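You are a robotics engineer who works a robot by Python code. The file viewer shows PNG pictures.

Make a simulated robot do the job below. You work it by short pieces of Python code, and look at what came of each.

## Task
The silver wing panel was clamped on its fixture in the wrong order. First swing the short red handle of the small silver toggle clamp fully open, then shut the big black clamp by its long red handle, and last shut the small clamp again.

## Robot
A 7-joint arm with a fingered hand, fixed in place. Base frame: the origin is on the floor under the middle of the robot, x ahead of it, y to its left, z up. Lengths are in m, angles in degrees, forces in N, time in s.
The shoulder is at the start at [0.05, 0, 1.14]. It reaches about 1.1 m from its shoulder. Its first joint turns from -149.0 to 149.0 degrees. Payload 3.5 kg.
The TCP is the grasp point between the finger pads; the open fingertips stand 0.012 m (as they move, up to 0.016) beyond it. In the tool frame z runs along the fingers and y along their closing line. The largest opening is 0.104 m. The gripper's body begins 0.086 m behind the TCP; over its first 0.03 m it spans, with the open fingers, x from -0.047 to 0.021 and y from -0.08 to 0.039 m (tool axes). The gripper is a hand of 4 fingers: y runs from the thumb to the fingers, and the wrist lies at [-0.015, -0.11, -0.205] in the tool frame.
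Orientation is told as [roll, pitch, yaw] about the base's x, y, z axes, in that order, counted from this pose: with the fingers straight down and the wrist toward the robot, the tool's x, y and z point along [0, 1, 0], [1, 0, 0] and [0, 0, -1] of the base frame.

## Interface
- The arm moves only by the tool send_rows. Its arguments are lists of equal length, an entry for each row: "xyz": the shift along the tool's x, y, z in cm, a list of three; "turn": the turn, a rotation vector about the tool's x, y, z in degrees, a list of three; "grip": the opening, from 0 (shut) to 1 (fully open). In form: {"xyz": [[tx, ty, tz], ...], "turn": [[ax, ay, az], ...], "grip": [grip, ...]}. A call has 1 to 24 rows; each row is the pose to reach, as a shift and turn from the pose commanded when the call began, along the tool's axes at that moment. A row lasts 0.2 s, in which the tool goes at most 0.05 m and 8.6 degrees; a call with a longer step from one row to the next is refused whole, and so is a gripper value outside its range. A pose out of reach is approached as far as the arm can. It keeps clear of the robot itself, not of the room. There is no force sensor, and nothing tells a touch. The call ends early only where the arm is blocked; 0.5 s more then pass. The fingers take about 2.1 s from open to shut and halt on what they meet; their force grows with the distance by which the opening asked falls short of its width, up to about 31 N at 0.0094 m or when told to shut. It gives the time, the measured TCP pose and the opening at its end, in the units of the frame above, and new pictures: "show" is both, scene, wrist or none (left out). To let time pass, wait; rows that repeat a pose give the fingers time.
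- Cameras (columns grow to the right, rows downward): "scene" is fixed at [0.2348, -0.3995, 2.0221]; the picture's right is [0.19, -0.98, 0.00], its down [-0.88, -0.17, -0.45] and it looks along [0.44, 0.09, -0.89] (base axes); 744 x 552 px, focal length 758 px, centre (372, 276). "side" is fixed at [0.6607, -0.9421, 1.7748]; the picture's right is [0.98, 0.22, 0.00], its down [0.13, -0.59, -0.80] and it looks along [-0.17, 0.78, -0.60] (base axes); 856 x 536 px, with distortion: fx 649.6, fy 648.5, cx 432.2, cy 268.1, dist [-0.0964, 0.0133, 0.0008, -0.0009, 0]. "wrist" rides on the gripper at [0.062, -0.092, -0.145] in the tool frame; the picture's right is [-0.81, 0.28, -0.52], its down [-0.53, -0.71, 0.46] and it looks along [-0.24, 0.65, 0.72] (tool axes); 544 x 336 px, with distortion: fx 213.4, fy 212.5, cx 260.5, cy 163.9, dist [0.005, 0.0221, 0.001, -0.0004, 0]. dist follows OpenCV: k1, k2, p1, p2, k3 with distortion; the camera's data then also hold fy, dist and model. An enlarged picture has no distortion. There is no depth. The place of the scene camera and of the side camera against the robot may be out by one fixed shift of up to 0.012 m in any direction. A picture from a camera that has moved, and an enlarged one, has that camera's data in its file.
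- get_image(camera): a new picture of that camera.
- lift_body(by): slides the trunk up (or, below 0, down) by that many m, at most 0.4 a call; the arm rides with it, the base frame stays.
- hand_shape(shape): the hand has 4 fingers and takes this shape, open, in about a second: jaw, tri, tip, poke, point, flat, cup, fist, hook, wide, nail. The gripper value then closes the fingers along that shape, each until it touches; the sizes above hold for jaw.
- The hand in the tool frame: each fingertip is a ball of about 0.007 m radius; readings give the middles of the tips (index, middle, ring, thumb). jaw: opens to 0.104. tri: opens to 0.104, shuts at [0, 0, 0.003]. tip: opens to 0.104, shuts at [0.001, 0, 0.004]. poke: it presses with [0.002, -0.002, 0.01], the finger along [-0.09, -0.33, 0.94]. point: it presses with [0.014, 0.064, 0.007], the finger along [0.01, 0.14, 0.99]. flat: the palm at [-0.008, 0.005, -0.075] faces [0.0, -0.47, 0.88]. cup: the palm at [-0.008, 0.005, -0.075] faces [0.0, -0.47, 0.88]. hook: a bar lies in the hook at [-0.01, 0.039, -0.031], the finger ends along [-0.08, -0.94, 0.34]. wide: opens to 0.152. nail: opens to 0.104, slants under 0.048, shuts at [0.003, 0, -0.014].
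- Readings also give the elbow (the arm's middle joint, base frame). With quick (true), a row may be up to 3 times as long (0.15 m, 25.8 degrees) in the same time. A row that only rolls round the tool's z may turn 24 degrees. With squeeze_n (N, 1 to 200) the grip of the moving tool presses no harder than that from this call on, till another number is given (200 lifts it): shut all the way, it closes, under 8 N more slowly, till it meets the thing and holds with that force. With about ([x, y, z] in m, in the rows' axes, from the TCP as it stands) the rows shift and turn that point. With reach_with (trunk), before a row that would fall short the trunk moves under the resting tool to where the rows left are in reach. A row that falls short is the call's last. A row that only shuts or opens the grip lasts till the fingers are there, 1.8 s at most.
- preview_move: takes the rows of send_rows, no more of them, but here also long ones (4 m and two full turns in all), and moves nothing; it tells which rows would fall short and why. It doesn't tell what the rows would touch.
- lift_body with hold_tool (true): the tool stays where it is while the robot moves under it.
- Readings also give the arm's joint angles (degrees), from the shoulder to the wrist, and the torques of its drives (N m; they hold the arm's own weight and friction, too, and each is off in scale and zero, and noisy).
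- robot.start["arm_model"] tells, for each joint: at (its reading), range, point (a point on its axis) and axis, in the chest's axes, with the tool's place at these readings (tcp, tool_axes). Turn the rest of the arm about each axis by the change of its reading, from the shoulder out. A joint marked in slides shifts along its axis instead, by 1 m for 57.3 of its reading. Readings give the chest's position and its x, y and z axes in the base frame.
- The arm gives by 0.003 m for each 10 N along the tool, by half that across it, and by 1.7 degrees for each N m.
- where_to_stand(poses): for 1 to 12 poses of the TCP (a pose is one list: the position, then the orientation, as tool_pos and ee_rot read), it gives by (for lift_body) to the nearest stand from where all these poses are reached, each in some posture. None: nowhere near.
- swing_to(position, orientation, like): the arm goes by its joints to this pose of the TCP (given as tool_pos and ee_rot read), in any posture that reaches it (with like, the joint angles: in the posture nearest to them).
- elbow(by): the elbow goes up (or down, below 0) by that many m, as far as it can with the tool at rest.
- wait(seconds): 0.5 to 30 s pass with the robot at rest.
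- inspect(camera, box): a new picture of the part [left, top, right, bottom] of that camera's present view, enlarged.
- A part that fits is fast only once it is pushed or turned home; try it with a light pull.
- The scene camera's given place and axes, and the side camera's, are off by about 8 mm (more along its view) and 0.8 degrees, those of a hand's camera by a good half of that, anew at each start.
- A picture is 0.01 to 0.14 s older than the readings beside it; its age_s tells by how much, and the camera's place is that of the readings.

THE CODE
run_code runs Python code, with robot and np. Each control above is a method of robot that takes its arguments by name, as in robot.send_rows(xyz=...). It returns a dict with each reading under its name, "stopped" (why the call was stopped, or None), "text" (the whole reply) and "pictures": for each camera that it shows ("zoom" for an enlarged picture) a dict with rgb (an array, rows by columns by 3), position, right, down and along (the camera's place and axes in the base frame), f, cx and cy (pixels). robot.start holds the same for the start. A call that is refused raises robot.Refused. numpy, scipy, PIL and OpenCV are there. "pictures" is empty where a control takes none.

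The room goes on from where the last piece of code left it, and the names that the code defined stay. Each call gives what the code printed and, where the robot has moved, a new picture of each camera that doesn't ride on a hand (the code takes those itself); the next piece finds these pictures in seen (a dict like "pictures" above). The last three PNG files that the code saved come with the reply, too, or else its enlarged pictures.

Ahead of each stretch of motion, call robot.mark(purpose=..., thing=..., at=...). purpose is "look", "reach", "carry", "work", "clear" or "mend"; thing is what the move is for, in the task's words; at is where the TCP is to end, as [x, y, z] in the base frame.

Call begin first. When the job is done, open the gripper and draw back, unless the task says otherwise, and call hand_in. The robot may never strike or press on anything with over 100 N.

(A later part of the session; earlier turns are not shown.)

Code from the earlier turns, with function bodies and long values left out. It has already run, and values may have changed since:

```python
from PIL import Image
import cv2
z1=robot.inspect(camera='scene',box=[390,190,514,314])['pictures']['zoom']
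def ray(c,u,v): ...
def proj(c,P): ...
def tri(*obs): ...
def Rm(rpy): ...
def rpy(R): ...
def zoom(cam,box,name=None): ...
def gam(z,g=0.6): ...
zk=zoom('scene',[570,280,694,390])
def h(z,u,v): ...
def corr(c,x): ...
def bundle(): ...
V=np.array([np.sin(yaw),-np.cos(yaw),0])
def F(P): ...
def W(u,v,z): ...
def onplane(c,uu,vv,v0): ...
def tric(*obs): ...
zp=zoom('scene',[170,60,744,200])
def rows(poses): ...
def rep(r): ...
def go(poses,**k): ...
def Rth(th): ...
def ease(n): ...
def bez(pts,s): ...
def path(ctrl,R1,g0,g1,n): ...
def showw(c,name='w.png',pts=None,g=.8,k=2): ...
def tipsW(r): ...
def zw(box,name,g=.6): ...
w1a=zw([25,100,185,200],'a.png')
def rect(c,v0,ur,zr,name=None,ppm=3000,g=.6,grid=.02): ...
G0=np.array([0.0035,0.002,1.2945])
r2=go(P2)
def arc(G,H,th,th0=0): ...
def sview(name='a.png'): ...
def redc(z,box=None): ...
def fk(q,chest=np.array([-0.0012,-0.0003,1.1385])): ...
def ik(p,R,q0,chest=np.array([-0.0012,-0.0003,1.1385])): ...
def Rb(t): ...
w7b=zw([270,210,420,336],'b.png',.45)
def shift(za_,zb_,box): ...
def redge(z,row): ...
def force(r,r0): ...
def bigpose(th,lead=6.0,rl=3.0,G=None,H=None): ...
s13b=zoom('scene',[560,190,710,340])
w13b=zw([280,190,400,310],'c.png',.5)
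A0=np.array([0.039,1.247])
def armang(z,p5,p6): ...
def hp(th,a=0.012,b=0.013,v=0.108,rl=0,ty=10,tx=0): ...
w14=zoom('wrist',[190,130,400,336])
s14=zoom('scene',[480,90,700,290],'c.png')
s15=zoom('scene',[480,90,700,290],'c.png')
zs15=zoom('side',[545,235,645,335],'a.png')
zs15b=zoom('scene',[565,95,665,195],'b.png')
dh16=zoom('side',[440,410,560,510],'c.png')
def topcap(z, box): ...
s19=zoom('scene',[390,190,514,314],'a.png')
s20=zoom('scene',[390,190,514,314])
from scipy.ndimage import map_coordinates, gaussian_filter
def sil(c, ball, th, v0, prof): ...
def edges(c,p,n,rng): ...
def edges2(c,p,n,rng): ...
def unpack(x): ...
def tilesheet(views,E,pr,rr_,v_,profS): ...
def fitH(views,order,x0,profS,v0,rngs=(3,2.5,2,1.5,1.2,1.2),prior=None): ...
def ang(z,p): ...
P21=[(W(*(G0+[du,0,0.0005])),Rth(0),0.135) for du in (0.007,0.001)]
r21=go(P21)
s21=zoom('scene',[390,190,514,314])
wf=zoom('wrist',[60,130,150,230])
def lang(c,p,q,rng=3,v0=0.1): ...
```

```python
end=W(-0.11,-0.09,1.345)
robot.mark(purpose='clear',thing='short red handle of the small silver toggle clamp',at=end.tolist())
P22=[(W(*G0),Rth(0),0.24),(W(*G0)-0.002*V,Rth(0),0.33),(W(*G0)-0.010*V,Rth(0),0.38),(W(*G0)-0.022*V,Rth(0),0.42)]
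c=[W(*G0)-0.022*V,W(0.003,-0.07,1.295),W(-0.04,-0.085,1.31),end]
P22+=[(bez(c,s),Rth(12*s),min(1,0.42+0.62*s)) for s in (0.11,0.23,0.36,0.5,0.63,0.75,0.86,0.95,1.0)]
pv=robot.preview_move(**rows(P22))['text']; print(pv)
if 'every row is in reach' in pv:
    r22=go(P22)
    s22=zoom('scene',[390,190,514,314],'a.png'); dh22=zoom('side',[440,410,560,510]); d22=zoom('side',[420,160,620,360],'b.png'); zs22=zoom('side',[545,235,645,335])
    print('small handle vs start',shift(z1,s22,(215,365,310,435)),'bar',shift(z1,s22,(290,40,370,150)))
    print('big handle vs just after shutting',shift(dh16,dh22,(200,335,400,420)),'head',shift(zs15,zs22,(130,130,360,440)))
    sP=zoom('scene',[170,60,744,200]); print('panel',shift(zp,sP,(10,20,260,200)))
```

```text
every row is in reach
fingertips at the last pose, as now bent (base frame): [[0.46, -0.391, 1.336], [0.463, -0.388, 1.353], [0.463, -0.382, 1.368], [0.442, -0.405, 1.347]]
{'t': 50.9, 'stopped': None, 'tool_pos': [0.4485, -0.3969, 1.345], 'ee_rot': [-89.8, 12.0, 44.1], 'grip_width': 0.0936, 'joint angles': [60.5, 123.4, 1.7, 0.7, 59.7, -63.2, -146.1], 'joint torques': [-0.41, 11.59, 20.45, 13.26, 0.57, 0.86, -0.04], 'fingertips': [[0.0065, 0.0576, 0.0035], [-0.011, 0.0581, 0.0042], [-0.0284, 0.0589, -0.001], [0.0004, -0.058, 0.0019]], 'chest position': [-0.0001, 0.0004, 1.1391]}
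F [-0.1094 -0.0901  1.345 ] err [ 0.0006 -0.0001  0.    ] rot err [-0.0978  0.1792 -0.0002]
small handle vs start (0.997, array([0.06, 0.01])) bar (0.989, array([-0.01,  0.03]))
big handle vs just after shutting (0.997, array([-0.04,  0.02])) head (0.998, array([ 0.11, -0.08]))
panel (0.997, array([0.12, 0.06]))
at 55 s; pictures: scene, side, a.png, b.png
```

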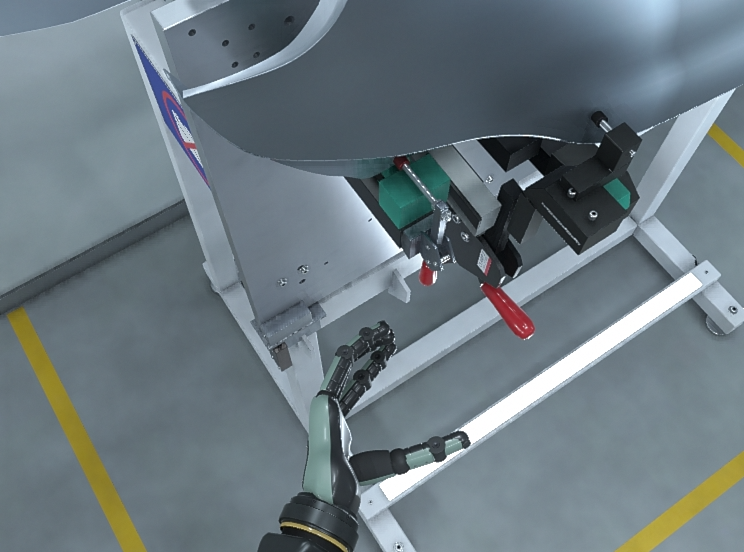

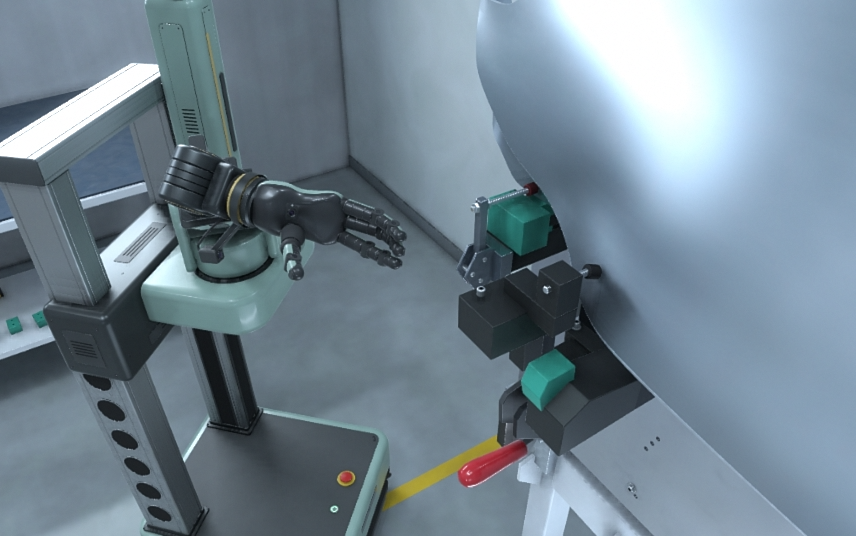

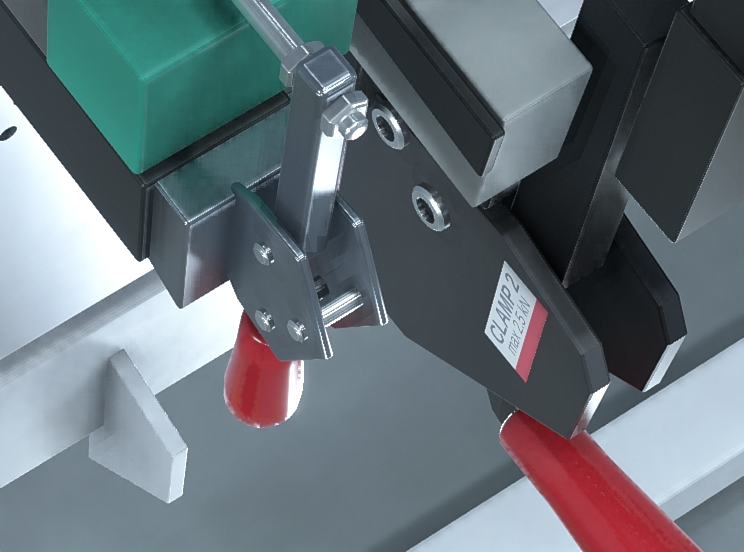

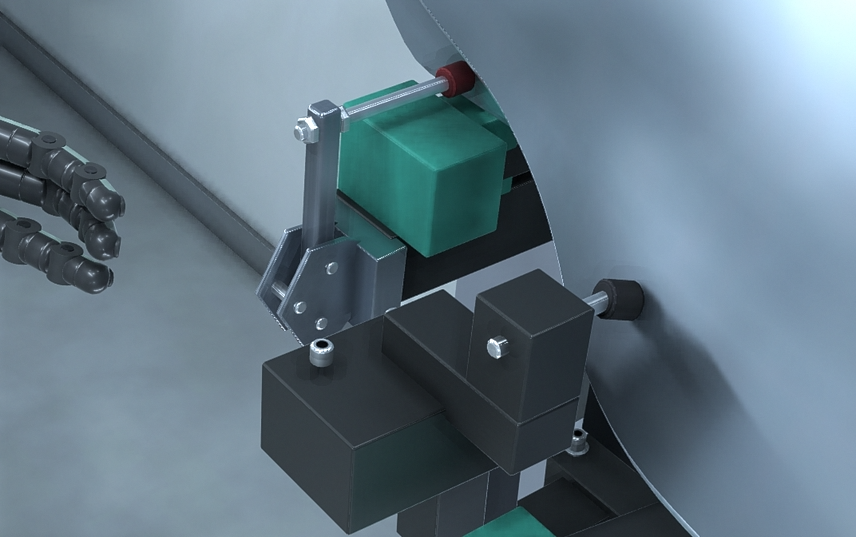

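Request:
hand_in()

```text
Handed in.
```

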